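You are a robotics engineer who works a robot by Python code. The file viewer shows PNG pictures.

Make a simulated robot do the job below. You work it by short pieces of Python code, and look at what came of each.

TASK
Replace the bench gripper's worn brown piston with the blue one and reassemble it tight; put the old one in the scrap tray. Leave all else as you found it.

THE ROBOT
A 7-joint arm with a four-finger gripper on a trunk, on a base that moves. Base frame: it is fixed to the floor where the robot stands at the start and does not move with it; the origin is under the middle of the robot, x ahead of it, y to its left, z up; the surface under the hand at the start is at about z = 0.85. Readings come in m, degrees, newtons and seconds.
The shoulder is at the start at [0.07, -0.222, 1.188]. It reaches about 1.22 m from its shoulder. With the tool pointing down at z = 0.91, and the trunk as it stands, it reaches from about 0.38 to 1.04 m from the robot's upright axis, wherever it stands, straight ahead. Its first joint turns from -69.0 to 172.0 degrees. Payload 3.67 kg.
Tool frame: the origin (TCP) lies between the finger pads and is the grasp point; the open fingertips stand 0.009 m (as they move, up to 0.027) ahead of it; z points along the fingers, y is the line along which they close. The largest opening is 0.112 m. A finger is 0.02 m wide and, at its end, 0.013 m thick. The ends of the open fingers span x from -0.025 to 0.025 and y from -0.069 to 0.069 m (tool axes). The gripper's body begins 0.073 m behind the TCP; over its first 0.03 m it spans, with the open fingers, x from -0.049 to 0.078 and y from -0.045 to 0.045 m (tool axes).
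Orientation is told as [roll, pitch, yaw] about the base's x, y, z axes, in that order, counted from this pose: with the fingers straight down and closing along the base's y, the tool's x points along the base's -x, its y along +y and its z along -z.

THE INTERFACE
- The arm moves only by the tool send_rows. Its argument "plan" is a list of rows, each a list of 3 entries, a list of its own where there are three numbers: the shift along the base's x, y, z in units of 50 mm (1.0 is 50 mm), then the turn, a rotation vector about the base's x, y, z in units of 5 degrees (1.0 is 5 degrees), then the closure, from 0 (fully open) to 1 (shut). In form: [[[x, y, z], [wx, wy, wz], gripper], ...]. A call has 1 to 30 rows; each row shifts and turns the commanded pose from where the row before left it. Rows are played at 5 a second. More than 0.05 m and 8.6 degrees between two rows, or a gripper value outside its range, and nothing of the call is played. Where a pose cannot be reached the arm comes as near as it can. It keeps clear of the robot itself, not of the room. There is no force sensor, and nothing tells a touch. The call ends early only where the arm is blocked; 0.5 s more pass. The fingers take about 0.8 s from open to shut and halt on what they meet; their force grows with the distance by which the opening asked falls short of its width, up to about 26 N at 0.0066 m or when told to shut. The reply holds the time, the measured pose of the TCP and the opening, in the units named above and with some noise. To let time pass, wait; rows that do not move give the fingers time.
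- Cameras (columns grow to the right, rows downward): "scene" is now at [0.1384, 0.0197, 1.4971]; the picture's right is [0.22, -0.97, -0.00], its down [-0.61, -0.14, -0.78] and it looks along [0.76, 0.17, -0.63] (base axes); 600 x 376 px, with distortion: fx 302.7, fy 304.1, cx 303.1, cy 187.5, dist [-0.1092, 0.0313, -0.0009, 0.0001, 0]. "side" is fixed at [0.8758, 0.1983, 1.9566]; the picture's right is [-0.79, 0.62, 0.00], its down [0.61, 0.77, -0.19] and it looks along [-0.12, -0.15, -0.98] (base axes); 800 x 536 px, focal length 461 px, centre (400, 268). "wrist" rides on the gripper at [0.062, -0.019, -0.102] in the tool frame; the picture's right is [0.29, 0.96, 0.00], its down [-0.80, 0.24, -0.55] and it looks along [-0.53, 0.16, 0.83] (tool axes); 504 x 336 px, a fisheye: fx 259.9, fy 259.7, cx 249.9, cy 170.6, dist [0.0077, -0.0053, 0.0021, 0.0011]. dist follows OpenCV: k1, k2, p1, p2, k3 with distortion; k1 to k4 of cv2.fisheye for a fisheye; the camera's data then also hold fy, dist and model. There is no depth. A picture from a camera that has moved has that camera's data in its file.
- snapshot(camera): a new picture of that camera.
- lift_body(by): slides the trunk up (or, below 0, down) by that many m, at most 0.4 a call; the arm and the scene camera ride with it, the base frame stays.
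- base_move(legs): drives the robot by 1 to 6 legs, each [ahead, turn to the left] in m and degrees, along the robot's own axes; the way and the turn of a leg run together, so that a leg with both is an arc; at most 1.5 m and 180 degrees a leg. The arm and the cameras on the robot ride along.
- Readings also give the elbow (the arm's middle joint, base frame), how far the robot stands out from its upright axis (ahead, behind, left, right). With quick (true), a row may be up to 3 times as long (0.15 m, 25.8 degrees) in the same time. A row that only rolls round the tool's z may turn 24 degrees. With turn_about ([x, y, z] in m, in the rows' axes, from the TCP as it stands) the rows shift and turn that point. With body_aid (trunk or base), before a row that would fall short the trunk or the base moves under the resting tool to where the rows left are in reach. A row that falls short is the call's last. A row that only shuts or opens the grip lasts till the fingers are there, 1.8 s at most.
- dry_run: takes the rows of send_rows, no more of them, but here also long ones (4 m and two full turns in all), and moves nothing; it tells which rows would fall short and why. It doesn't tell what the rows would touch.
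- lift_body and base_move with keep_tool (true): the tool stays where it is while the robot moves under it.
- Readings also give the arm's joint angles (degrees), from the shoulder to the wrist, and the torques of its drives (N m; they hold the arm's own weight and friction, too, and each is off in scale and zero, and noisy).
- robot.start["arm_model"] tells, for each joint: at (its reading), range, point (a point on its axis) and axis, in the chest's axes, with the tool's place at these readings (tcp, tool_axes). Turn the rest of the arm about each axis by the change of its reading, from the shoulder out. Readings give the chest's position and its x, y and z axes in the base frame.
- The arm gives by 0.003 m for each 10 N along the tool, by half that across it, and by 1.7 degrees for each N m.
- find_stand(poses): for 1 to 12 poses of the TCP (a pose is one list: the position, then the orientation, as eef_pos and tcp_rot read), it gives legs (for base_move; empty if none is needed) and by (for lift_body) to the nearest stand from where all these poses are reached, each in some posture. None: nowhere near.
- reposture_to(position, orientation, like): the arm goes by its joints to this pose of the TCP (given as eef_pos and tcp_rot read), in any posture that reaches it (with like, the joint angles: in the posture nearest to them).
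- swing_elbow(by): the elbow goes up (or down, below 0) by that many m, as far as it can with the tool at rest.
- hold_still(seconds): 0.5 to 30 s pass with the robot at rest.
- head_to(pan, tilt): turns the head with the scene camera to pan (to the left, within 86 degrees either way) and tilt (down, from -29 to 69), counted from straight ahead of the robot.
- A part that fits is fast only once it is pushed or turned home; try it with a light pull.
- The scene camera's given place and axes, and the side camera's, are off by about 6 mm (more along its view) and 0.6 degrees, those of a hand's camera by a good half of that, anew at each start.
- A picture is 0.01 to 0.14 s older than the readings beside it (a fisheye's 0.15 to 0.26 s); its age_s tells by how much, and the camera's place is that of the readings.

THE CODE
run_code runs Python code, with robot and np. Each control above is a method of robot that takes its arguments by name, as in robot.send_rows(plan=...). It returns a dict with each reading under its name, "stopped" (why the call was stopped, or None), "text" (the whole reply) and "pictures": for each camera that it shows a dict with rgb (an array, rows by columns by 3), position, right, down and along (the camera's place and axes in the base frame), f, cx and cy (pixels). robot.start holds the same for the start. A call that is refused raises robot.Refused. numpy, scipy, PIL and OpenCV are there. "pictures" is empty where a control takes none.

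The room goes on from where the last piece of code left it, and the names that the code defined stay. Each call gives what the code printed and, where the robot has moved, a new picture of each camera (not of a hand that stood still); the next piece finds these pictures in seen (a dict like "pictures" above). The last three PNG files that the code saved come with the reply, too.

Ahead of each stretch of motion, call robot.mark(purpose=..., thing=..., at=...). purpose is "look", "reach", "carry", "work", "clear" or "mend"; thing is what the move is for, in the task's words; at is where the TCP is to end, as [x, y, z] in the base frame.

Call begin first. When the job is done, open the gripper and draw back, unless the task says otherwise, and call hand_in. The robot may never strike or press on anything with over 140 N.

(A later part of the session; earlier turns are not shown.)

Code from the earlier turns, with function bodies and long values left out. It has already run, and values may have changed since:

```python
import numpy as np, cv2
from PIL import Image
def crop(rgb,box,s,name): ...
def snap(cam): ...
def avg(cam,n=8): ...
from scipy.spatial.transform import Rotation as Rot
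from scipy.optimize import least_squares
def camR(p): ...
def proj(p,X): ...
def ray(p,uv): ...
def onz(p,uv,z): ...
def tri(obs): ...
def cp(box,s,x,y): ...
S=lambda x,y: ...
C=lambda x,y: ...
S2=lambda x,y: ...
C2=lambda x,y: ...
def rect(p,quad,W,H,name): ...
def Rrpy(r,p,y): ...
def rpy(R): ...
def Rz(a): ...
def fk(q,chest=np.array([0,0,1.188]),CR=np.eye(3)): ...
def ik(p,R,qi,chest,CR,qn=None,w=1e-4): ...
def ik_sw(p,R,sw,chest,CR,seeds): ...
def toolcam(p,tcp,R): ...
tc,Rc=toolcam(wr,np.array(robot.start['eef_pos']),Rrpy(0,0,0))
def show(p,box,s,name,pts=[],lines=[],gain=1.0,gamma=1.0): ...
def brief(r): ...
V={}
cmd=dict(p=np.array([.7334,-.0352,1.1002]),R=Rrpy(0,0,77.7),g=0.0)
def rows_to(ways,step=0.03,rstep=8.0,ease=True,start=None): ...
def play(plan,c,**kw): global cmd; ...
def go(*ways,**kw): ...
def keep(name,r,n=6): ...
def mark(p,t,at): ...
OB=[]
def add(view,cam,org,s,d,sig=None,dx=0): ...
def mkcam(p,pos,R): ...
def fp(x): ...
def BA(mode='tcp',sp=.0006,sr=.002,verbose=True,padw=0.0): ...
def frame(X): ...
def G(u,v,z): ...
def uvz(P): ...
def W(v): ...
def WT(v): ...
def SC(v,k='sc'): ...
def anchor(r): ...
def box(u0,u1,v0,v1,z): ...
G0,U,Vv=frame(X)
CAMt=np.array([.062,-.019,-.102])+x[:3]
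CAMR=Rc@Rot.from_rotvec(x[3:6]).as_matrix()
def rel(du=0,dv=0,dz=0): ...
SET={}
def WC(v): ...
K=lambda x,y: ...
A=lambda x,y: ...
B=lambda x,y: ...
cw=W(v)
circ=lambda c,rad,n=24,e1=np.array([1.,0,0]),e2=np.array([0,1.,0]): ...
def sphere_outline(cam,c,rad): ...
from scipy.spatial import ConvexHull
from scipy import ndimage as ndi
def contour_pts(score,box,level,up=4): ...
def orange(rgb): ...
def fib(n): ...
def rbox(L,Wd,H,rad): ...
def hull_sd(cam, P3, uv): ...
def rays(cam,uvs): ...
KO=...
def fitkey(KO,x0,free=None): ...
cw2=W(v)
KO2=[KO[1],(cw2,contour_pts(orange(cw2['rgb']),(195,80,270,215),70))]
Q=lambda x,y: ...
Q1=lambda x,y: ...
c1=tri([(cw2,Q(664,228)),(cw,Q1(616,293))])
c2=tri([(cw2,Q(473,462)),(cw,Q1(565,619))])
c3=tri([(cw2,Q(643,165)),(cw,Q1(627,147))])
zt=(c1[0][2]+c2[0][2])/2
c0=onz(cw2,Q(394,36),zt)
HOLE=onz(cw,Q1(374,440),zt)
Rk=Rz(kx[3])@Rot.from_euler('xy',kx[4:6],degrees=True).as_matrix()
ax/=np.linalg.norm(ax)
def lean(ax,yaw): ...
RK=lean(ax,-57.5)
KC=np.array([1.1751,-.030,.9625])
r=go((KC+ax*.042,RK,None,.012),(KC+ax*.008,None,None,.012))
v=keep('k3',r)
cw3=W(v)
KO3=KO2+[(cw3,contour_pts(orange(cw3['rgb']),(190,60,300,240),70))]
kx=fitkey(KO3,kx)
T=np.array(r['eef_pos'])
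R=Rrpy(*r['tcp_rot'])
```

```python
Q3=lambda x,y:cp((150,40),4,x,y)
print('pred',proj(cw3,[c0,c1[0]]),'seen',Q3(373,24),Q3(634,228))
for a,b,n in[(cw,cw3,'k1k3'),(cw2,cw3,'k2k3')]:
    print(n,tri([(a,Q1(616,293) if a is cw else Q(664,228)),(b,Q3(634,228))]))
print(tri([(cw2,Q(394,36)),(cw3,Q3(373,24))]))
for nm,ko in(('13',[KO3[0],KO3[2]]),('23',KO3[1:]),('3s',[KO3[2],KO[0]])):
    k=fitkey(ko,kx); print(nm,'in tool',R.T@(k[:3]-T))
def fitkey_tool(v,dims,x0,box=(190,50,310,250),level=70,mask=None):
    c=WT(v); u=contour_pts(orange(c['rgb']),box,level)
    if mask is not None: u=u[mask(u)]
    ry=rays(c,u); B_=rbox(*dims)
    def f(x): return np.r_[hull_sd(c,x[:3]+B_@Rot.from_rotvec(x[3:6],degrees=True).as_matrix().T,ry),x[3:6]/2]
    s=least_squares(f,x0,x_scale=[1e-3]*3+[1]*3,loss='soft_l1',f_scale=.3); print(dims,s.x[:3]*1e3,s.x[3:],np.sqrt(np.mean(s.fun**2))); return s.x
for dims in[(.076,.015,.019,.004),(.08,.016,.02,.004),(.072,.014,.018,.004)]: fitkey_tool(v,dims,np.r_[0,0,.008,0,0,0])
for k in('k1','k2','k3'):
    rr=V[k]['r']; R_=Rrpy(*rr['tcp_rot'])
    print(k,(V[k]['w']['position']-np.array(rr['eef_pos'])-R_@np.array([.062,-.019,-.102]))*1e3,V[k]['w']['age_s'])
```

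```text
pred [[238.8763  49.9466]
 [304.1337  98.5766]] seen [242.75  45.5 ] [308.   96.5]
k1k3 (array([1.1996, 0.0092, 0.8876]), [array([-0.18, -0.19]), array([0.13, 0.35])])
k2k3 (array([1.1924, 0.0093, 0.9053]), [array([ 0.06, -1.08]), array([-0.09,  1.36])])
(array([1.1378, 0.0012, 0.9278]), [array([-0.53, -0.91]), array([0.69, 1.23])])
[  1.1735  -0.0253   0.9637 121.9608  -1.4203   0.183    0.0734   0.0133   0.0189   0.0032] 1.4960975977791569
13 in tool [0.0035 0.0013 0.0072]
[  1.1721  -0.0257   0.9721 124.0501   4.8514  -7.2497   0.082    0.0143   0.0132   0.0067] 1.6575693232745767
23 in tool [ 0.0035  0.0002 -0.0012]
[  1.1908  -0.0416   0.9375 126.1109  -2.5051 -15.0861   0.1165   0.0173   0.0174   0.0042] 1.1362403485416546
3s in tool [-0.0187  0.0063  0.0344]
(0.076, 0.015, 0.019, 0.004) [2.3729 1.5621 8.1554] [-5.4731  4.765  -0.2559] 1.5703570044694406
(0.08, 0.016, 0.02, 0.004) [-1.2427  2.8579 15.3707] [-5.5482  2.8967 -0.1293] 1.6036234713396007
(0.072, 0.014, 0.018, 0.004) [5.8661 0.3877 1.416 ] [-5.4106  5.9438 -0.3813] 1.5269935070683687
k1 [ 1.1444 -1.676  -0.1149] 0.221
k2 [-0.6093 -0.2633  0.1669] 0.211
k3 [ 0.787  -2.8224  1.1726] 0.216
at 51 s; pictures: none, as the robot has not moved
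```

```python
def orange(rgb):
    f=rgb.astype(float); d=f[...,0]-f[...,2]
    mx=ndi.maximum_filter(d,7); return np.where(mx>45,d/np.maximum(mx,1)*140,0)
u=contour_pts(orange(cw3['rgb']),(190,50,310,250),70)
for dims in[(.076,.015,.019,.004),(.08,.016,.02,.004),(.072,.014,.018,.004)]: xt=fitkey_tool(v,dims,np.r_[0,0,.008,0,0,0])
xt=fitkey_tool(v,(.076,.015,.019,.004),np.r_[0,0,.008,0,0,0])
def outline(cam,P3):
    uv=proj(cam,P3); d=P3-cam['position']; c=d.mean(0); c/=np.linalg.norm(c); e1=np.cross(c,[.3,.5,.2]); e1/=np.linalg.norm(e1); e2=np.cross(c,e1)
    h=ConvexHull(np.c_[d@e1,d@e2]/(d@c)[:,None]).vertices; return P3[np.r_[h,h[0]]]
ct=WT(v)
im=show(ct,(200,60,310,240),7,None,lines=[outline(ct,xt[:3]+rbox(.076,.015,.019,.004)@Rot.from_rotvec(xt[3:],degrees=True).as_matrix().T)])
for a in u: cv2.circle(im,tuple(int(b) for b in (a-[200,60]+.5)*7),1,(0,0,255),-1)
Image.fromarray(im).save('a.png')
def Wp(v):
    p=v['w']; R=camR(p)@Rc.T; T=p['position']-R@np.array([.062,-.019,-.102]); return mkcam(p,T+R@CAMt,R@CAMR)
KO4=[(Wp(V[k]),contour_pts(orange(V[k]['w']['rgb']),bx,70)) for k,bx in(('k1',(170,200,230,285)),('k2',(195,80,270,215)),('k3',(190,50,310,250)))]
k4=fitkey(KO4,kx); p_=v['w']; R_=camR(p_)@Rc.T; T_=p_['position']-R_@np.array([.062,-.019,-.102]); print(R_.T@(k4[:3]-T_))
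```

```text
(0.076, 0.015, 0.019, 0.004) [2.592  1.1693 7.1743] [-4.9639  5.2773 -0.3614] 0.498043373599039
(0.08, 0.016, 0.02, 0.004) [-0.8513  2.2744 13.6731] [-5.3017  4.5371 -0.2616] 0.5244361316752139
(0.072, 0.014, 0.018, 0.004) [5.9378 0.1244 1.0051] [-4.2236  5.6381 -0.431 ] 0.4713688421621166
(0.076, 0.015, 0.019, 0.004) [2.592  1.1693 7.1743] [-4.9639  5.2773 -0.3614] 0.498043373599039
[  1.1744  -0.0289   0.964  122.8782  -7.1726  -0.974    0.0737   0.0149   0.0214   0.0035] 1.0303682169389867
[0.0029 0.0011 0.0083]
at 51 s; pictures: a.png
```

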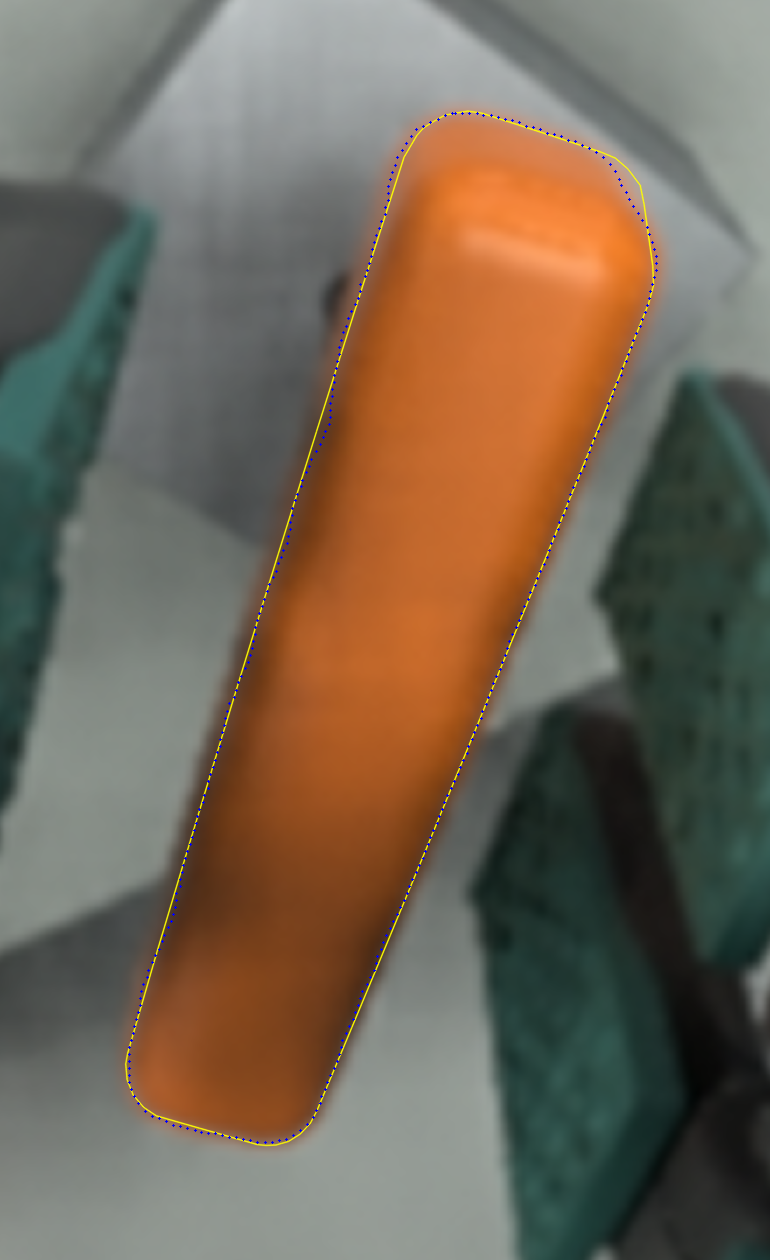

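```python
r=go((cmd['p']+cmd['R']@[.0025,.0011,.007],None,0.78,.005),(None,None,1.0)); v=keep('k_grip',r); SET['key']=dict(cmd)
mark('carry','T-handle hex key',G(-.048,.021,1.045))
r=go((cmd['p']+ax*.048,None,None,.008)); v=keep('k_up',r)
Image.fromarray(np.hstack([show(W(V[k]),(170,30,340,270),4,None) for k in('k_grip','k_up')])).save('a.png')
show(SC(v,'sd'),(130,320,280,420),7,'b.png')
```

```text
t 52.3 rows 3 cmd [ 1.1746 -0.0273  0.9634] [  1.6  -2.  -57.5] err mm [-2.   0.6  1.1] deg [ 0.  -0.   0.1] open 0.0154 q [113   2 -14  61  14 -51  59] tq [57.24, 1.58, -4.83, -9.18, -0.42, -0.86, -0.04] chest z 1.2675
t 54.2 rows 8 cmd [ 1.1726 -0.0266  1.0114] [  1.6  -2.  -57.5] err mm [-0.7  0.6  1.7] deg [ 0.  -0.   0.1] open 0.0154 q [117   1 -15  62  14 -54  59] tq [56.38, 0.65, -3.09, -10.65, -0.18, -0.59, 0.2] chest z 1.2675
at 54 s; pictures: scene, wrist, side, a.png, b.png
```

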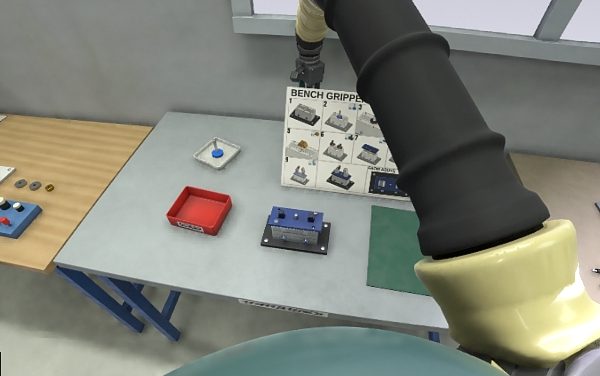

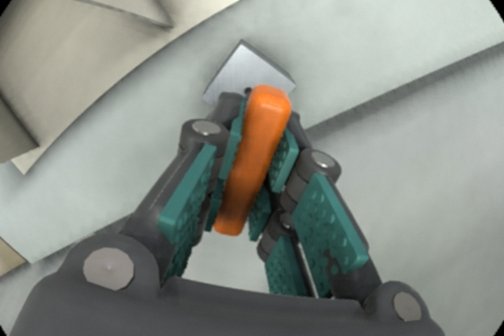

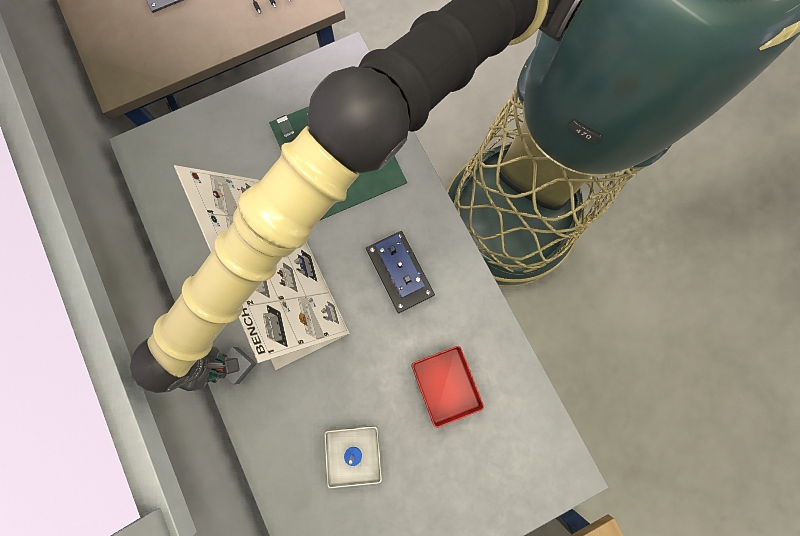

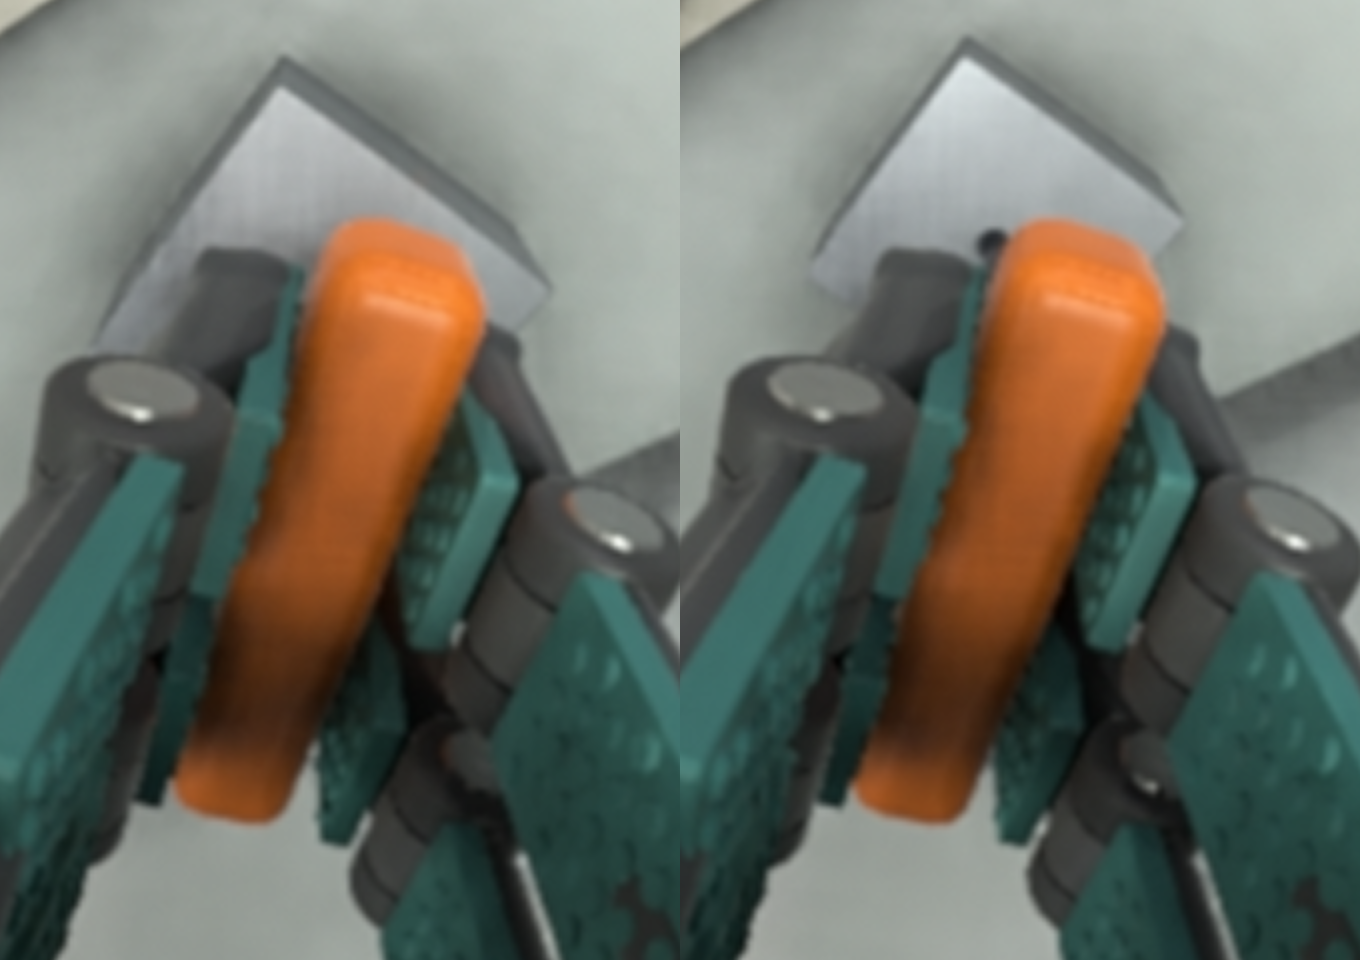

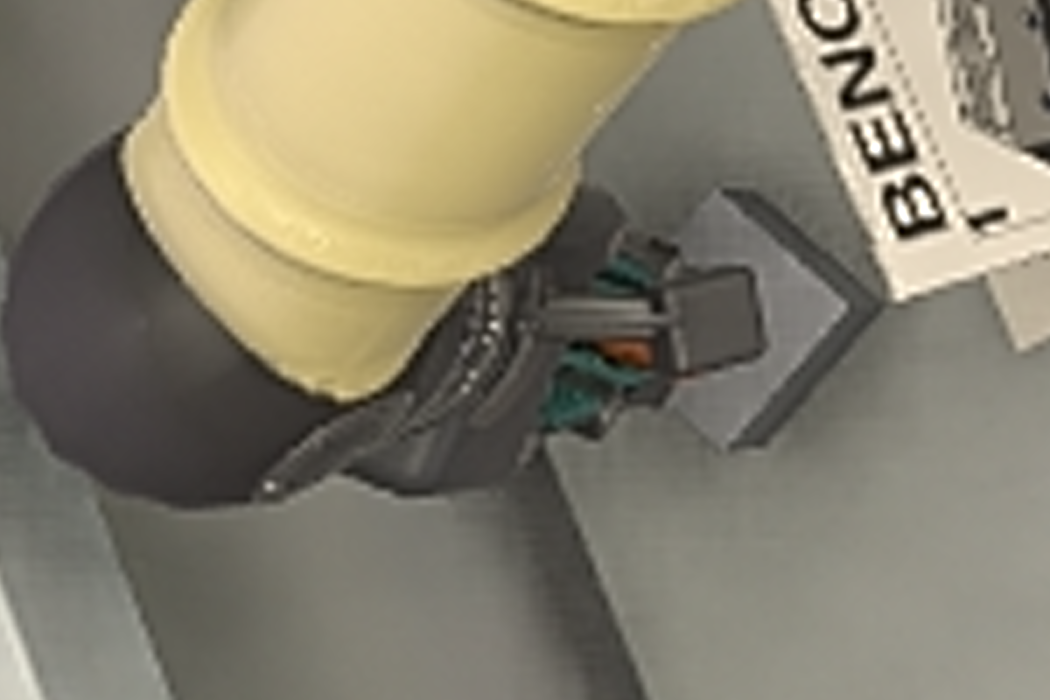

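```python
ways=[(G(.085,.425,1.02),-66,None,.02),(G(.16,.40,1.035),-85,None,.03),(G(.19,.26,1.06),-95,None,.04),(G(.12,.08,1.085),-102,None,.04),(G(.075,-.01,1.085),-102,None,.03)]
plan,c=rows_to(ways); print(len(plan),robot.dry_run(plan=plan[:30])['text'])
r=play(plan,c); v=keep('ks0',r); print(r['text'])
show(W(v),(100,0,400,250),4,'a.png',lines=[box(-.0685,.0685,-.029,.029,.927)],pts=[G(.048,-.021,.932)])
T=np.array(r['eef_pos']); R=Rrpy(*r['tcp_rot'])
show(SC(v),(225,150,335,260),10,'b.png',pts=[T+R@[0,0,.11],T+R@[0,0,.03],G(.048,-.021,.932)])
```

```text
21 every row is in reach
t 58.8 rows 21 cmd [0.7469 0.1097 1.085 ] [   0.    0. -102.] err mm [0.  1.7 1.2] deg [0.  0.  0.2] open 0.0154 q [154 -13   7 123  17 -30 117] tq [33.85, 15.54, -2.41, -3.65, -0.49, -0.87, -0.21] chest z 1.2671
t: 58.8
eef_pos: [0.7469, 0.1114, 1.0862]
tcp_rot: [0.0, 0.0, -101.8]
opening: 0.0154
joint angles: [153.8, -13.4, 7.3, 122.7, 17.2, -30.4, 117.1]
joint torques: [33.85, 15.54, -2.41, -3.65, -0.49, -0.87, -0.21]
elbow: [0.4843, 0.0267, 1.7042]
joints allow a turn about the tool's z of: [0.0, -360.0]
trunk travel left (down, up): [-0.716, 0.124]
robot x, y, heading: [0.1466, 0.0227, 17.7]
stands out: [0.656, 0.28, 0.3, 0.302]
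chest position: [0.1473, 0.0226, 1.2671]
chest axes: [[0.9527, 0.304, -0.0002], [-0.304, 0.9527, 0.0001], [0.0003, -0.0001, 1.0]]
head pan, tilt: [-20.0, 48.0]
at 59 s; pictures: scene, wrist, side, a.png, b.png
```

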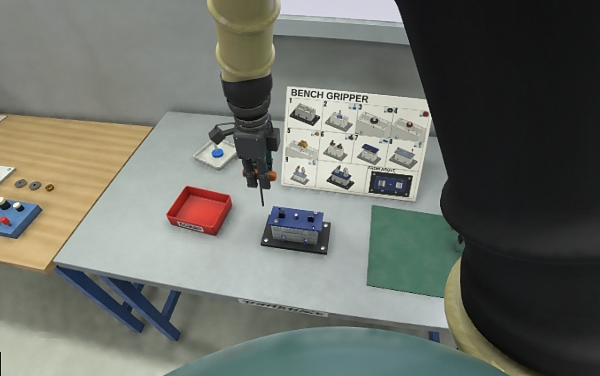

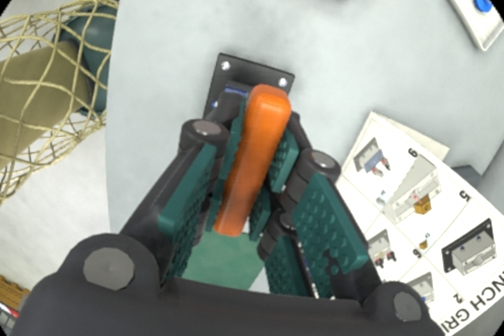

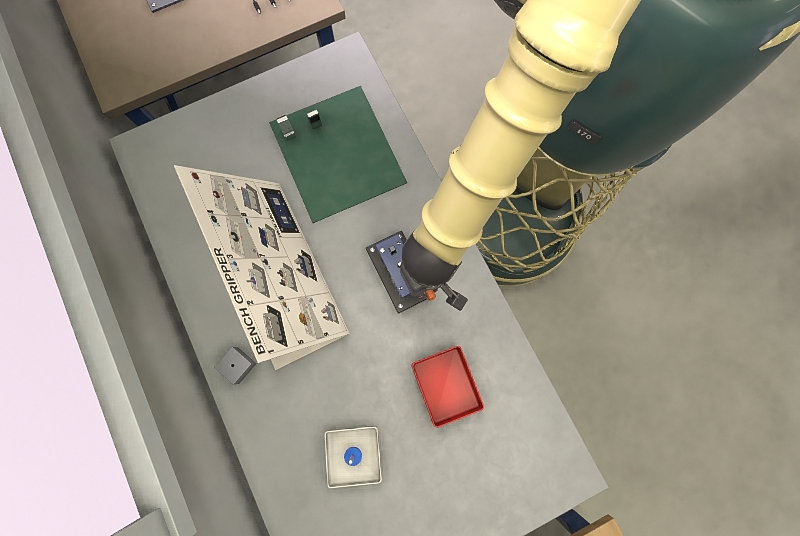

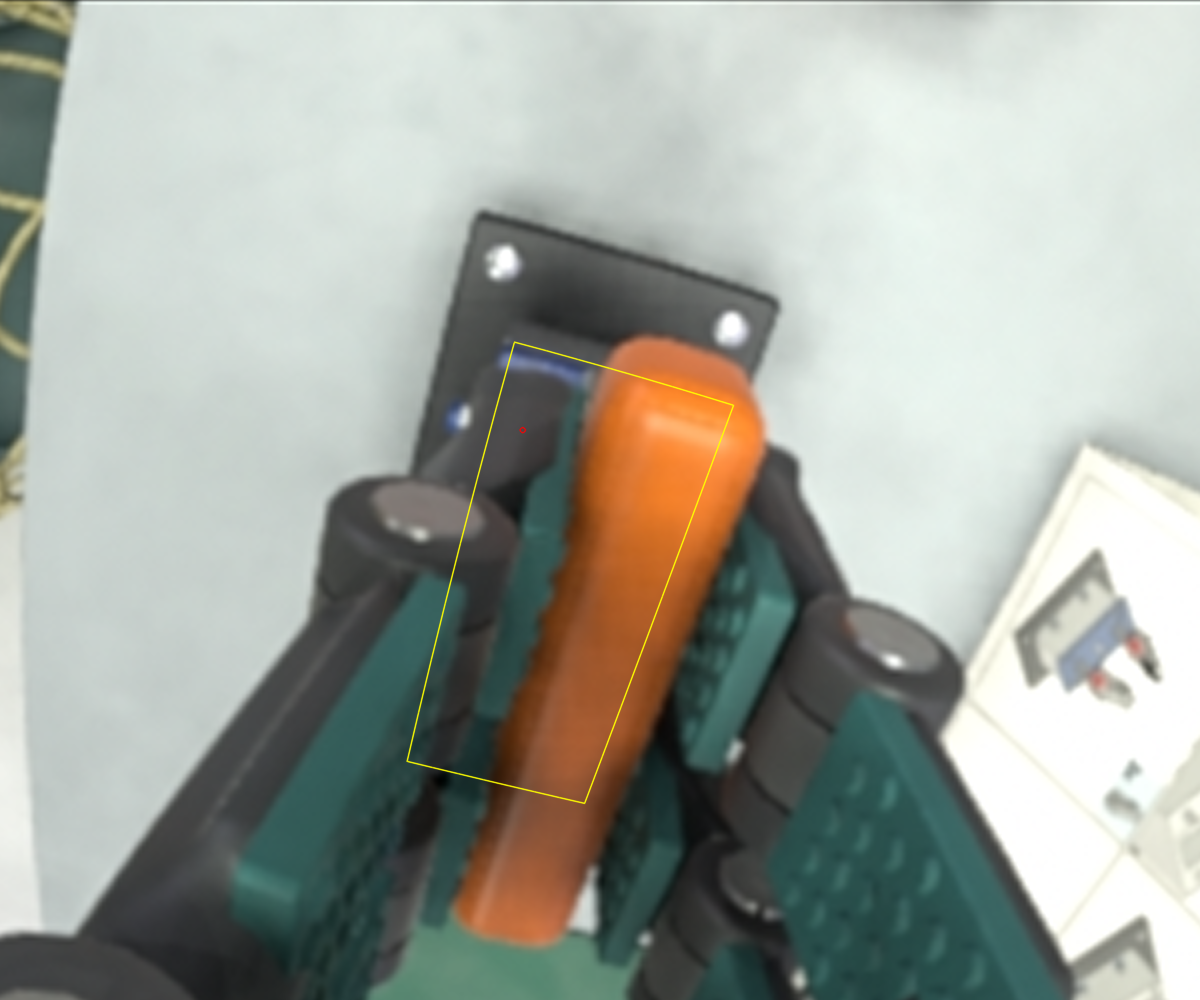

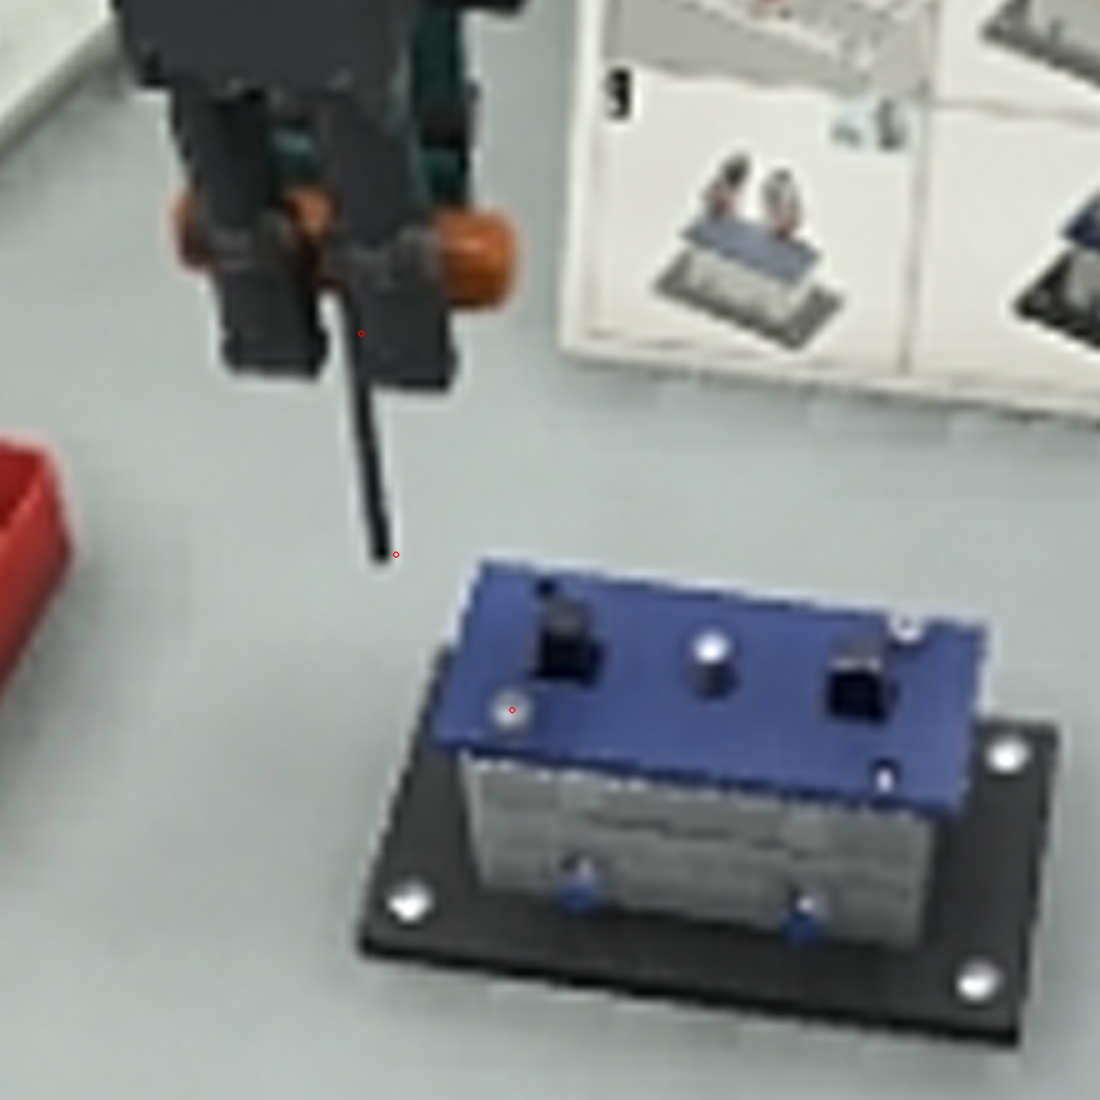

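```python
def tipz(w): return np.interp(w,[0,.016,.026,.056,.112],[.027,.027,.0268,.0243,.009])
def boxpts(x0,x1,y0,y1,z0,z1): return np.array([[x,y,z] for x in(x0,x1) for y in(y0,y1) for z in(z0,z1)])
def densify(P_,n=5):
    P_=np.array(P_); return np.concatenate([np.linspace(a,b,n) for i,a in enumerate(P_) for b in P_[i+1:]])
def handmask(v,held=None,dil=3):
    w=v['r']['opening']; c=WT(v); tz=tipz(w); m=np.zeros((336,504),np.uint8); parts=[]
    for sy in(-1,1):
        for sx in(-1,1):
            xs=(sx*.004,sx*.0265)
            parts.append(boxpts(*xs,sy*(w/2-.0005),sy*(w/2+.0145),tz-.05,tz))
            parts.append(boxpts(*xs,sy*(w/2+.001),sy*(w/2+.021),tz-.064,tz-.042))
            parts.append(np.r_[boxpts(*xs,sy*(w/2),sy*(w/2+.021),tz-.062,tz-.052),boxpts(sx*.01,sx*.034,sy*.018,sy*.044,-.08,-.07)])
    if held is not None: parts+=held
    for P_ in parts:
        cv2.fillConvexPoly(m,cv2.convexHull(np.round(proj(c,densify(P_))).astype(np.int32)),1)
    cv2.fillPoly(m,[np.array([[0,336],[30,285],[60,255],[85,230],[130,230],[160,255],[165,274],[360,295],[385,278],[415,278],[450,336]],np.int32)],1)
    m=cv2.dilate(m,np.ones((2*dil+1,2*dil+1),np.uint8)); m[:3]=1; m[:,:3]=1; m[:,-3:]=1
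    return m>0
def sil_edges(campos,lo,hi):
    # silhouette edges of an axis-aligned box (gripper frame); returns (a,b,outward)
    E=[]
    vis={(k,s):(campos[k]>hi[k] if s else campos[k]<lo[k]) for k in range(3) for s in(0,1)}
    for k in range(3):
        i,j=[a for a in range(3) if a!=k]
        for si in(0,1):
            for sj in(0,1):
                if vis[i,si]!=vis[j,sj]: E.append((k,i,si,j,sj))
    return E
def edge_pt(E,t,lo,hi):
    P_=np.zeros((len(t),3)); B_=np.array([lo,hi]); n=np.arange(len(t))
    P_[n,E[:,0]]=B_[0,E[:,0]]+(B_[1,E[:,0]]-B_[0,E[:,0]])*t; P_[n,E[:,1]]=B_[E[:,2],E[:,1]]; P_[n,E[:,3]]=B_[E[:,4],E[:,3]]
    return P_
def toW(P_,g=None):
    g0,u_,v_=g or (G0,U,Vv); P_=np.atleast_2d(P_); return g0+P_[:,:1]*u_+P_[:,1:2]*v_+P_[:,2:3]*[0,0,1.]
BOX=dict(plate=(np.array([-.09,-.0495,.85]),np.array([.09,.0495,.858])),cover=(np.array([-.0685,-.029,.922]),np.array([.0685,.029,.927])))
def lum(rgb): return rgb.astype(float).mean(2)
def blue(rgb): f=rgb.astype(float); return f[...,2]-f[...,0]
def find_edges(cam,mask,name,rng=5.0,occ=(),step=3):
    lo,hi=BOX[name]; cpos=uvz(cam['position']); out=[]
    sc_=ndi.gaussian_filter(-lum(cam['rgb']) if name=='plate' else blue(cam['rgb']),.5)
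    m=mask.copy().astype(np.uint8)
    for o in occ: cv2.fillConvexPoly(m,cv2.convexHull(np.round(proj(cam,toW(densify(o)))).astype(np.int32)),1)
    for e in sil_edges(cpos,lo,hi):
        ab=proj(cam,toW(edge_pt(np.array([e,e]),np.array([0,1.]),lo,hi))); n=int(np.linalg.norm(ab[1]-ab[0])/step)
        if n<4: continue
        t=(np.arange(1,n-1)+.5)/n; E=np.tile(e,(len(t),1))
        uv=proj(cam,toW(edge_pt(E,t,lo,hi))); tg=proj(cam,toW(edge_pt(E,t+1e-3,lo,hi)))-uv; tg/=np.linalg.norm(tg,axis=1)[:,None]
        nr=np.c_[-tg[:,1],tg[:,0]]; cc=proj(cam,toW((lo+hi)/2))[0]; nr*=np.sign(np.sum((uv-cc)*nr,1))[:,None]
        s=np.arange(-rng-2,rng+2.01,.25)
        for k in range(len(t)):
            L=uv[k]+s[:,None]*nr[k]
            if L.min()<1 or L[:,0].max()>mask.shape[1]-2 or L[:,1].max()>mask.shape[0]-2: continue
            ii=np.round(L[8:-8]).astype(int)
            if m[ii[:,1],ii[:,0]].any(): continue
            pr=np.mean([ndi.map_coordinates(sc_,(L+a*tg[k]).T[::-1],order=1) for a in(-1,0,1)],0)
            g=pr[:-8]-pr[8:]; j=np.argmax(g[4:-4])+4
            if g[j]<(25 if name=='plate' else 8) or j in(4,len(g)-5): continue
            wv=np.maximum(g[j-4:j+5]-.6*g[j],0); sj=(wv@s[4:-4][j-4:j+5])/wv.sum()
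            out.append(np.r_[e,t[k],uv[k]+sj*nr[k],nr[k]])
    return np.array(out).reshape(-1,10)
def edge_res(cam,ED,lo,hi,g=None):
    if not len(ED): return np.zeros(0)
    uv=proj(cam,toW(edge_pt(ED[:,:5].astype(int),ED[:,5],lo,hi),g)); return np.sum((uv-ED[:,6:8])*ED[:,8:10],1)
def pose0(v):
    # mean of the two pose readings that come with a picture
    p=v['w']; R2=camR(p)@Rc.T; T2=p['position']-R2@np.array([.062,-.019,-.102])
    T1=np.array(v['r']['eef_pos']); R1=Rrpy(*v['r']['tcp_rot'])
    return (T1+T2)/2,Rot.from_rotvec(.5*Rot.from_matrix(R2@R1.T).as_rotvec()).as_matrix()@R1
def camat(v,T,R): return mkcam(v['w'],T+R@CAMt,R@CAMR)
HELDKEY=[boxpts(-.04,.043,-.009,.009,-.011,.011)]
HELDF=[boxpts(-.018,.018,-.013,.013,-.031,.038)]
BODY=boxpts(-.06,.06,-.036,.030,.858,.923); COV=boxpts(-.07,.07,-.031,.031,.921,.928)
FR_=boxpts(-.054,-.02,-.015,.015,.927,.998); FL_=boxpts(.02,.054,-.015,.015,.927,.998)
def locate(v,held=None,occ=(),names=('plate','cover'),T=None,R=None,sr=.15,sp=.002,draw=None,quiet=False):
    T0,R0_=pose0(v); T=T0.copy() if T is None else T; R=R0_.copy() if R is None else R; m=handmask(v,held); x=np.r_[T-T0,Rot.from_matrix(R@R0_.T).as_rotvec()]
    for rng in(6,3,2):
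        cam=camat(v,T,R); ED={n:find_edges(cam,m,n,rng,occ=list(occ)+([BODY]+([COV] if 'cover' in names else []) if n=='plate' else [])) for n in names}
        def f(x):
            c=camat(v,T0+x[:3],Rot.from_rotvec(x[3:]).as_matrix()@R0_)
            return np.concatenate([edge_res(c,ED[n],*BOX[n])/.5 for n in names]+[x[:3]/sp,np.degrees(x[3:])/sr])
        s=least_squares(f,x,x_scale=1e-3,loss='cauchy',f_scale=1.5); x=s.x; T=T0+x[:3]; R=Rot.from_rotvec(x[3:]).as_matrix()@R0_
    cov=np.linalg.inv(s.jac.T@s.jac); v['T'],v['R'],v['ED']=T,R,ED
    if not quiet: print('located uvz',np.round(uvz(T)*1e3,2),'rpy',np.round(rpy(R),2),'d(read)',np.round(x[:3]*1e3,1),'sd',np.round(np.sqrt(np.diag(cov)[:3])*1e3,2),'n',{n:len(ED[n]) for n in names},'med',round(float(np.median(np.abs(s.fun[:-6])))*.5,2) if len(s.fun)>6 else None)
    return T,R
def drawloc(v,s=2,box_=(0,0,504,336),held=None,**kw):
    cam=camat(v,v['T'],v['R']); im=show(cam,box_,s,None,**kw)
    for n,E in v['ED'].items():
        for a in E[:,6:8]: cv2.circle(im,tuple(int(b) for b in (a-box_[:2]+.5)*s),1,(255,0,255),-1)
    cs_,_=cv2.findContours(handmask(v,held).astype(np.uint8),cv2.RETR_LIST,cv2.CHAIN_APPROX_NONE)
    cv2.polylines(im,[((c-box_[:2]+.5)*s).astype(np.int32) for c in cs_],True,(0,255,255),1)
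    return im
CFG={'start':(None,[FR_,FL_]),'rep':(None,[FR_,FL_]),'in1':(None,[FR_,FL_]),'in2':(None,[FR_,FL_]),'fR_pre':(None,[FR_,FL_]),'fR_grip':(HELDF,[FL_]),'fR_pull':(HELDF,[FL_]),'fR_up':(HELDF,[FL_]),'in3':(None,[FL_]),'fL_pre':(None,[FL_]),'fL_grip':(HELDF,[]),'ks0':(HELDKEY,[])}
ims=[]
for k,(h,o) in CFG.items():
    print(k,end=' '); locate(V[k],h,o)
    if k in('in1','in2','fR_pre','fR_up','in3','ks0'): ims.append(drawloc(V[k],2,(130,0,380,270),h))
Image.fromarray(np.vstack([np.hstack(ims[:3]),np.hstack(ims[3:])])).save('a.png')
```

```text
start located uvz [-469.32  113.46 1117.41] rpy [-0.05  0.14 -0.01] d(read) [-1.   1.6 -1. ] sd [1.22 1.56 1.37] n {'plate': 35, 'cover': 20} med 0.07
rep located uvz [-298.04 -140.42 1095.62] rpy [-0.09  0.02 60.15] d(read) [ 1.3  3.5 -4.1] sd [1.49 1.71 2.56] n {'plate': 30, 'cover': 7} med 0.11
in1 located uvz [ -67.84    6.15 1095.86] rpy [ 0.15 -0.01 77.74] d(read) [ 0.6  1.5 -4.2] sd [0.36 0.44 0.64] n {'plate': 71, 'cover': 68} med 0.14
in2 located uvz [ -35.09    6.61 1033.64] rpy [ 0.32  0.11 78.06] d(read) [-0.2 -1.  -1.7] sd [0.23 0.24 0.39] n {'plate': 35, 'cover': 89} med 0.18
fR_pre located uvz [-38.12  -1.56 964.45] rpy [-0.19  0.27 78.59] d(read) [ 0.9  0.8 -2. ] sd [0.29 0.17 0.42] n {'plate': 42, 'cover': 36} med 0.11
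fR_grip located uvz [-36.9  -0.6 963.3] rpy [-0.04  0.17 78.6 ] d(read) [ 0.8  0.6 -1.6] sd [0.31 0.14 0.36] n {'plate': 50, 'cover': 36} med 0.09
fR_pull located uvz [-37.98  -0.11 974.32] rpy [-0.13  0.04 78.59] d(read) [-0.2 -0.  -3.5] sd [0.34 0.16 0.39] n {'plate': 46, 'cover': 35} med 0.07
fR_up located uvz [ -57.34   -0.84 1015.2 ] rpy [-0.13  0.1  78.57] d(read) [-0.   2.2 -4.7] sd [0.44 0.35 0.56] n {'plate': 41, 'cover': 14} med 0.1
in3 located uvz [  22.18    0.75 1038.05] rpy [ 0.23  0.06 78.14] d(read) [ 0.4  0.2 -1.6] sd [0.29 0.49 0.37] n {'plate': 24, 'cover': 69} med 0.05
fL_pre located uvz [ 39.82  -0.07 966.98] rpy [ 0.3  -0.12 78.69] d(read) [0.2 1.2 1.9] sd [0.15 0.34 0.22] n {'plate': 23, 'cover': 62} med 0.03
fL_grip located uvz [ 38.52   0.74 965.82] rpy [ 0.45 -0.08 78.69] d(read) [ 0.4 -0.1  0.7] sd [0.43 1.96 0.21] n {'plate': 35, 'cover': 59} med 0.04
ks0 located uvz [  79.25   -7.35 1085.85] rpy [  -0.02   -0.03 -101.76] d(read) [ 3.4  2.4 -0.4] sd [0.7  0.71 2.04] n {'plate': 21, 'cover': 0} med 0.05
at 59 s; pictures: a.png
```

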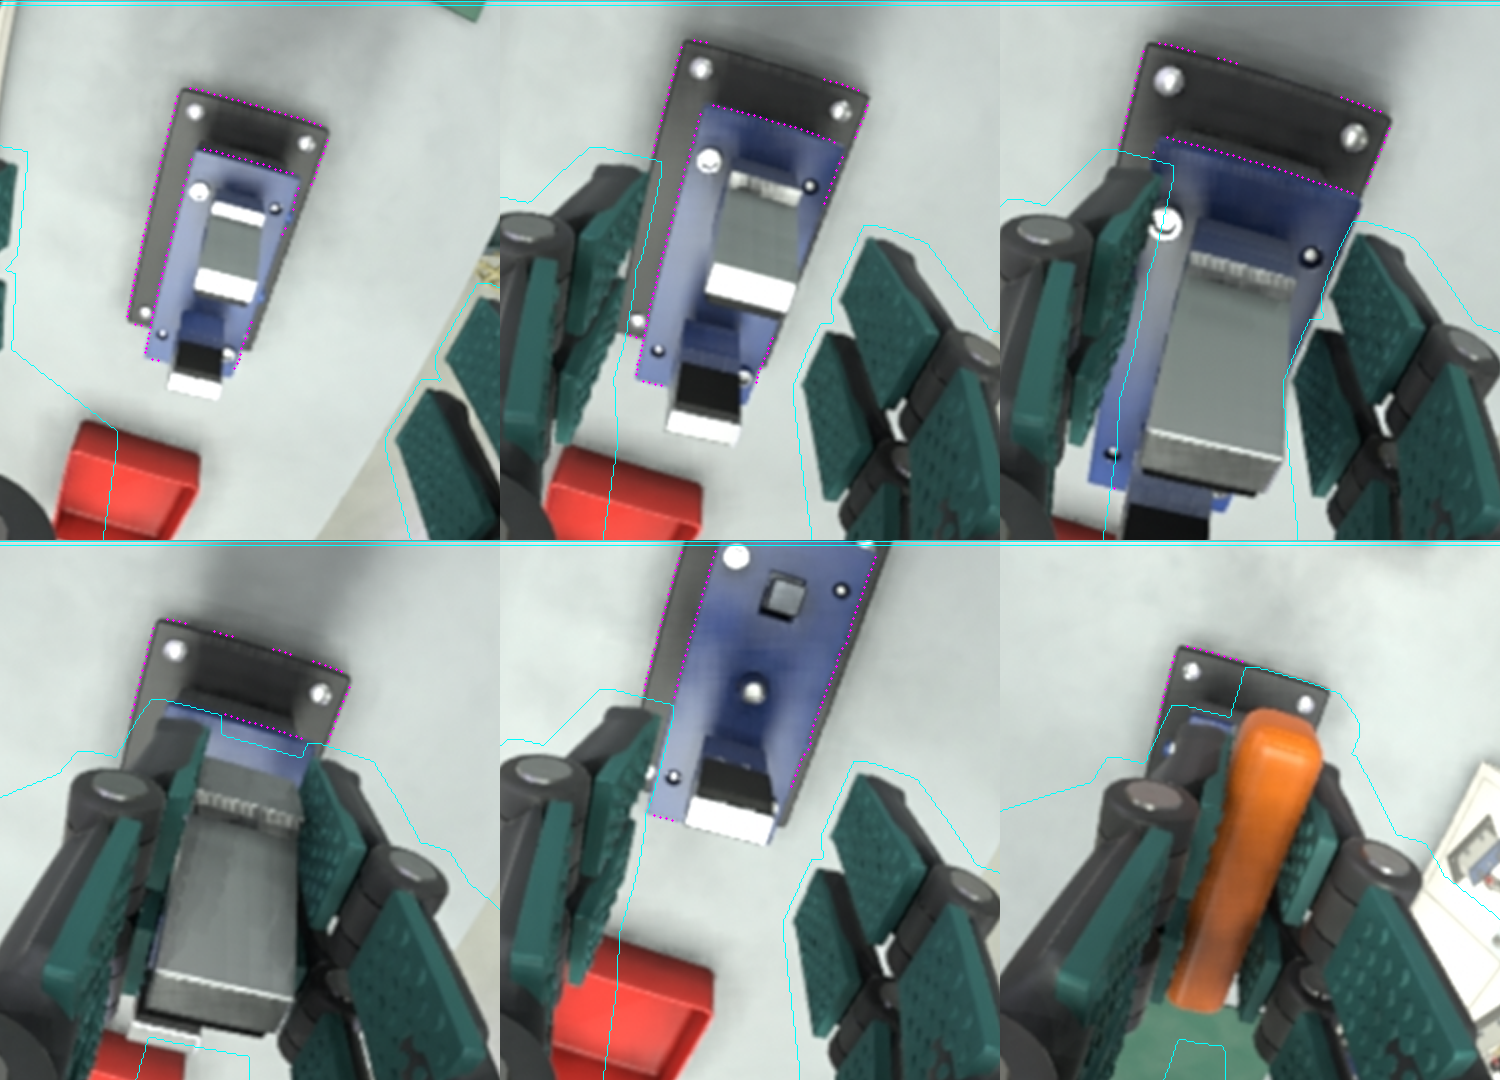

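```python
add('ks0','w',(100,0),4,dict(bFL=(502,262),bBL=(731,329)))
add('in3','w',(150,0),5,dict(sR=(491,41),dR=(753,125),dL=(333,593)))
add('fL_pre','w',(100,0),4,dict(dL=(434,543)))
BIAS=dict(plate=0.,cover=0.)
def joint(views,sp=.0008,sr=.08,padw=2.5,verbose=True):
    global G0,U,Vv,CAMt,CAMR,PTS
    yaw0=np.arctan2(U[1],U[0]); P0={k:pose0(V[k]) for k in views}
    pl,cv_=BOX['plate'],BOX['cover']
    m0=np.r_[G0[:2],yaw0,pl[1],pl[0][2],cv_[1],cv_[0][2],BIAS['plate'],BIAS['cover'],.0772,.0374,.8595,.048,.021,.932,.927]
    def model(m):
        u_=np.array([np.cos(m[2]),np.sin(m[2]),0]); g=(np.r_[m[:2],0],u_,np.array([u_[1],-u_[0],0]))
        B_=dict(plate=(np.r_[-m[3:5],m[6]],m[3:6]),cover=(np.r_[-m[7:9],m[10]],m[7:10]))
        bu,bv,bz,su,sv,sz,dz=m[13:20]
        pts=dict(bBL=(bu,bv,bz),bBR=(-bu,bv,bz),bFL=(bu,-bv,bz),bFR=(-bu,-bv,bz),sR=(-su,sv,sz),sL=(su,-sv,sz),dR=(-su,-sv,dz),dL=(su,sv,dz))
        return g,B_,dict(plate=m[11],cover=m[12]),pts
    nm=len(m0)
    def f(x):
        ct=x[:3]; cr=Rc@Rot.from_rotvec(x[3:6]).as_matrix(); m=x[6:6+nm]; g,B_,bi,pts=model(m); res=[]
        for i,k in enumerate(views):
            d=x[6+nm+6*i:12+nm+6*i]; R=Rot.from_rotvec(d[3:]).as_matrix()@P0[k][1]; c=mkcam(V[k]['w'],P0[k][0]+d[:3]+R@ct,R@cr)
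            for n,E in V[k]['ED'].items(): res.append((edge_res(c,E,*B_[n],g)+bi[n])/.6)
            L=[o for o in OB if o[0]==k and o[1]=='w' and o[2] in pts]
            if L: res.append((proj(c,toW([pts[o[2]] for o in L],g))-np.array([o[3] for o in L])).ravel()/.3)
            res.append(np.r_[d[:3]/sp,np.degrees(d[3:])/sr])
        res.append(padw*fp(x[:6])); res.append([(m[5]-m[6]-.008)/.001,(m[9]-m[10]-.005)/.001,m[11]/.4,m[12]/.4,(m[15]-m[5]-.002)/.002]); res.append(x[3:6]/.006)
        return np.concatenate(res)
    x0=np.r_[CAMt,Rot.from_matrix(Rc.T@CAMR).as_rotvec(),m0,np.zeros(6*len(views))]
    s=least_squares(f,x0,x_scale=np.r_[[1e-3]*17,.2,.2,[1e-3]*(len(x0)-19)],loss='soft_l1',f_scale=2); x=s.x
    sd_=np.sqrt(np.diag(np.linalg.inv(s.jac.T@s.jac)))
    CAMt=x[:3].copy(); CAMR=Rc@Rot.from_rotvec(x[3:6]).as_matrix(); g,B_,bi,PTS=model(x[6:6+nm]); G0,U,Vv=g; BOX.update(B_); BIAS.update(bi)
    if verbose:
        print('cost',s.cost,len(s.fun),'cam',CAMt*1e3,np.degrees(x[3:6]),'sd',sd_[:3]*1e3,np.degrees(sd_[3:6])); print('G0',G0,np.degrees(x[8]),BOX,BIAS); print({k:np.round(np.array(a)*1e3,1) for k,a in PTS.items()})
        print('pad res',np.round(fp(x[:6]),1))
    for i,k in enumerate(views):
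        d=x[6+nm+6*i:12+nm+6*i]; V[k]['T']=P0[k][0]+d[:3]; V[k]['R']=Rot.from_rotvec(d[3:]).as_matrix()@P0[k][1]
        if verbose: print('  ',k,np.round(d[:3]*1e3,1),np.round(np.degrees(d[3:]),2),'uvz',np.round(uvz(V[k]['T'])*1e3,1),'-read',np.round((V[k]['T']-V[k]['r']['eef_pos'])*1e3,1))
_er=edge_res
def edge_res(cam,ED,lo,hi,g=None):
    e=_er(cam,ED,lo,hi,g)
    if g is None: e=e+next((BIAS[n] for n in BOX if BOX[n][0] is lo and n in BIAS),0)
    return e
joint(list(CFG))
```

```text
cost 73.44725741746637 1102 cam [ 60.616  -16.3781 -96.6398] [ 0.4943 -0.0672 -0.0595] sd [0.2137 0.1914 0.1922] [0.0967 0.0644 0.0613]
G0 [0.7411 0.0333 0.    ] 78.27792696250016 {'plate': (array([-0.0898, -0.0499,  0.85  ]), array([0.0898, 0.0499, 0.8582])), 'cover': (array([-0.0679, -0.0288,  0.9227]), array([0.0679, 0.0288, 0.9273]))} {'plate': np.float64(0.1762404144948266), 'cover': np.float64(0.298265548580274)}
{'bBL': array([ 76.8,  37.3, 859.7]), 'bBR': array([-76.8,  37.3, 859.7]), 'bFL': array([ 76.8, -37.3, 859.7]), 'bFR': array([-76.8, -37.3, 859.7]), 'sR': array([-47.8,  20.9, 933.4]), 'sL': array([ 47.8, -20.9, 933.4]), 'dR': array([-47.8, -20.9, 927.2]), 'dL': array([ 47.8,  20.9, 927.2])}
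pad res [ 0.2 -0.8  0.   0.   0.2  0.  -0.2  0.4 -0.1 -0.4 -0.1  0.2 -0.3  0.6 -0.2  0. ]
   start [-0.1 -0.4  0. ] [-0.04  0.02 -0.01] uvz [-470.   114.9 1118.5] -read [ 0.6 -0.3  0.4]
   rep [-0.3  0.8  0.3] [ 0.02 -0.03  0.06] uvz [-300.  -141.2 1100. ] -read [-0.5  0.4 -0.1]
   in1 [ 0.1  0.9 -0.4] [ 0.04  0.   -0.01] uvz [ -67.5    5.9 1099.6] -read [-0.4  1.1 -0.4]
   in2 [-0.4 -1.2 -0.2] [-0.04  0.01 -0.03] uvz [ -34.2    6.5 1035.1] -read [-0.8 -1.  -0.2]
   fR_pre [ 0.8 -0.  -0.2] [-0.11  0.01 -0.01] uvz [-37.9  -1.4 966.2] -read [0.5 0.7 0.8]
   fR_grip [ 0.4 -0.1  0.6] [ 0.    0.01 -0.  ] uvz [-36.7  -0.6 965.4] -read [-0.9 -0.7  1.4]
   fR_pull [-0.4 -0.8 -0.9] [0.04 0.   0.01] uvz [-37.7  -0.  976.9] -read [-1.6 -0.7 -0.2]
   fR_up [-0.3  1.  -1. ] [ 0.03  0.01 -0.  ] uvz [ -57.5   -0.7 1018.9] -read [-0.9  0.9 -1.1]
   in3 [-0.5 -0.8 -0.7] [-0.01 -0.01  0.01] uvz [  22.1    0.3 1038.9] -read [-0.4 -0.7 -0.6]
   fL_pre [-0.4  0.   2. ] [-0.   -0.04  0.04] uvz [ 39.6  -0.3 967.1] -read [-0.8 -0.8  3.3]
   fL_grip [-0.1  0.   0.8] [0.01 0.02 0.03] uvz [ 39.6   0.5 966. ] -read [-0.4 -0.8  2.2]
   ks0 [2.4 0.6 0.3] [ 0.02 -0.06 -0.01] uvz [  78.3   -7.7 1086.5] -read [2.5 0.1 0.3]
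at 59 s; pictures: none, as the robot has not moved
```

```python
def sceneloc(v,occ=(),quiet=False,mask=None):
    c0=SC(v); d=np.zeros(3); m=np.zeros(c0['rgb'].shape[:2],bool) if mask is None else mask
    Rr=camR(c0)
    for rng in(2.5,1.5):
        cam=mkcam(c0,c0['position']+Rr@d,Rr)
        ED={n:find_edges(cam,m,n,rng,occ=list(occ)+([BODY]+([COV] if n=='plate' and 'cover' in BOX else []) if n=='plate' else []),step=1.5) for n in BOX if n in('plate','cover')}
        def f(d): return np.concatenate([_er(mkcam(c0,c0['position']+Rr@d,Rr),ED[n],*BOX[n])/.3 for n in ED]+[d/[.003,.003,.002]])
        s=least_squares(f,d,x_scale=1e-3,loss='cauchy'); d=s.x
    if not quiet: print('scene shift',np.round(d*1e3,2),{n:len(ED[n]) for n in ED})
    return mkcam(c0,c0['position']+Rr@d,Rr)
for k in('in1','fL_left','ks0'): cs_=sceneloc(V[k])
print('screw pred',proj(cs_,toW([PTS['sL'],PTS['sR']])))
def shaft_line(cam,T,R,z0,z1,off=(0,0),bg=None):
    a,b=proj(cam,[T+R@[off[0],off[1],z0],T+R@[off[0],off[1],z1]]); L=lum(cam['rgb']); out=[]
    for row in range(int(np.ceil(a[1])),int(b[1])+1):
        xc=a[0]+(b[0]-a[0])*(row-a[1])/(b[1]-a[1]); x0=int(round(xc))
        x0=x0-3+np.argmin(L[row,x0-3:x0+4]); xs=np.arange(x0-2,x0+3)
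        B_=np.mean(L[row,[x0-4,x0-3,x0+3,x0+4]]); wv=np.maximum(B_-L[row,xs],0)
        out.append((wv@xs/max(wv.sum(),1e-6),row,wv.sum()/B_))
    return np.array(out)
v=V['ks0']; sl=shaft_line(cs_,v['T'],v['R'],.04,.125,(.003,0)); print(sl)
for a in sl:
    d=v['R'].T@ray(cs_,a[:2]); o=v['R'].T@(cs_['position']-v['T']); print(np.round((o-d*o[1]/d[1])*1e3,1),end=' ')
print()
# the block's hole in the tool frame at the grasp
def pnp_block(vw,obs,h=.035,side=.06):
    c=WT(vw); Rw=pose0(vw)[1]; Tw=pose0(vw)[0]
    def pts(x):
        Rb=Rz(x[3]); a=side/2
        return {k:Rw.T@(np.r_[x[:3]]+Rb@np.array(p)-Tw) for k,p in dict(A=(-a,-a,0),B=(-a,a,0),C=(a,-a,0),Ab=(-a,-a,-h),H=(0,0,0)).items()}
    def f(x): p=pts(x); return np.concatenate([proj(c,p[k])[0]-uv for k,uv in obs.items()])
    s=least_squares(f,[1.179,-.028,.884,-77.]); print(s.x,np.round(s.fun,1),'hole in tool',pts(s.x)['H']*1e3); return s.x
Z=lambda x,y:cp((170,30),4,x,y)
for side in(.06,):
    pnp_block(V['k_grip'],dict(A=Z(281,85),B=Z(552,291),Ab=Z(282,55)),side=side)
    pnp_block(V['k_up'],dict(A=Z(965-680,54),B=Z(1186-680,222),C=Z(808-680,275),H=Z(993-680,242),Ab=Z(967-680,34)),side=side)
```

```text
scene shift [0.86 0.35 6.94] {'plate': 75, 'cover': 71}
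scene shift [0.46 0.64 6.4 ] {'plate': 74, 'cover': 83}
scene shift [1.33 0.39 5.55] {'plate': 74, 'cover': 85}
screw pred [[275.4593 220.3694]
 [315.1592 212.1233]]
[[255.3996 185.       1.3821]
 [255.2076 186.       1.4282]
 [261.6266 187.       2.216 ]
 [261.368  188.       1.7332]
 [260.7392 189.       1.4419]
 [260.7447 190.       1.6492]
 [260.8378 191.       1.5739]
 [260.9441 192.       1.628 ]
 [261.0574 193.       1.7053]
 [261.2143 194.       1.5539]
 [261.3272 195.       1.6334]
 [261.4564 196.       1.5062]
 [261.576  197.       1.4871]
 [261.726  198.       1.5082]
 [261.864  199.       1.6233]
 [261.9115 200.       1.5621]
 [262.0768 201.       1.702 ]
 [262.2868 202.       1.6932]
 [262.4051 203.       1.6029]
 [262.5033 204.       1.5274]
 [262.552  205.       1.4736]
 [262.5438 206.       0.4423]
 [265.7714 207.       0.0154]]
[11.8  0.  42.9] [12.7 -0.  46.5] [-2.6  0.  47.2] [-1.6 -0.  50.8] [ 0.4  0.  54.7] [ 0.8  0.  58.2] [ 0.9 -0.  61.8] [ 1.1  0.  65.3] [ 1.2  0.  68.9] [ 1.2  0.  72.5] [ 1.3  0.  76.2] [ 1.4  0.  79.8] [ 1.5  0.  83.5] [ 1.6  0.  87.3] [ 1.6  0.  91. ] [ 1.9  0.  94.8] [ 1.9 -0.  98.6] [  1.8   0.  102.4] [  1.9   0.  106.3] [  2.1  -0.  110.2] [  2.4  -0.  114.2] [  2.9   0.  118.2] [ -5.2   0.  120.6] 
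[  1.1766  -0.0278   0.8865 -77.8596] [-0.3 -0.3  0.   0.   0.3  0.4] hole in tool [ 0.9981  0.385  78.4223]
[  1.1767  -0.0269   0.8874 -77.5698] [-0.   0.1  0.1 -0.5 -0.5 -0.4  0.4  0.3  0.   0.5] hole in tool [  1.6418  -0.3806 125.7873]
at 59 s; pictures: none, as the robot has not moved
```

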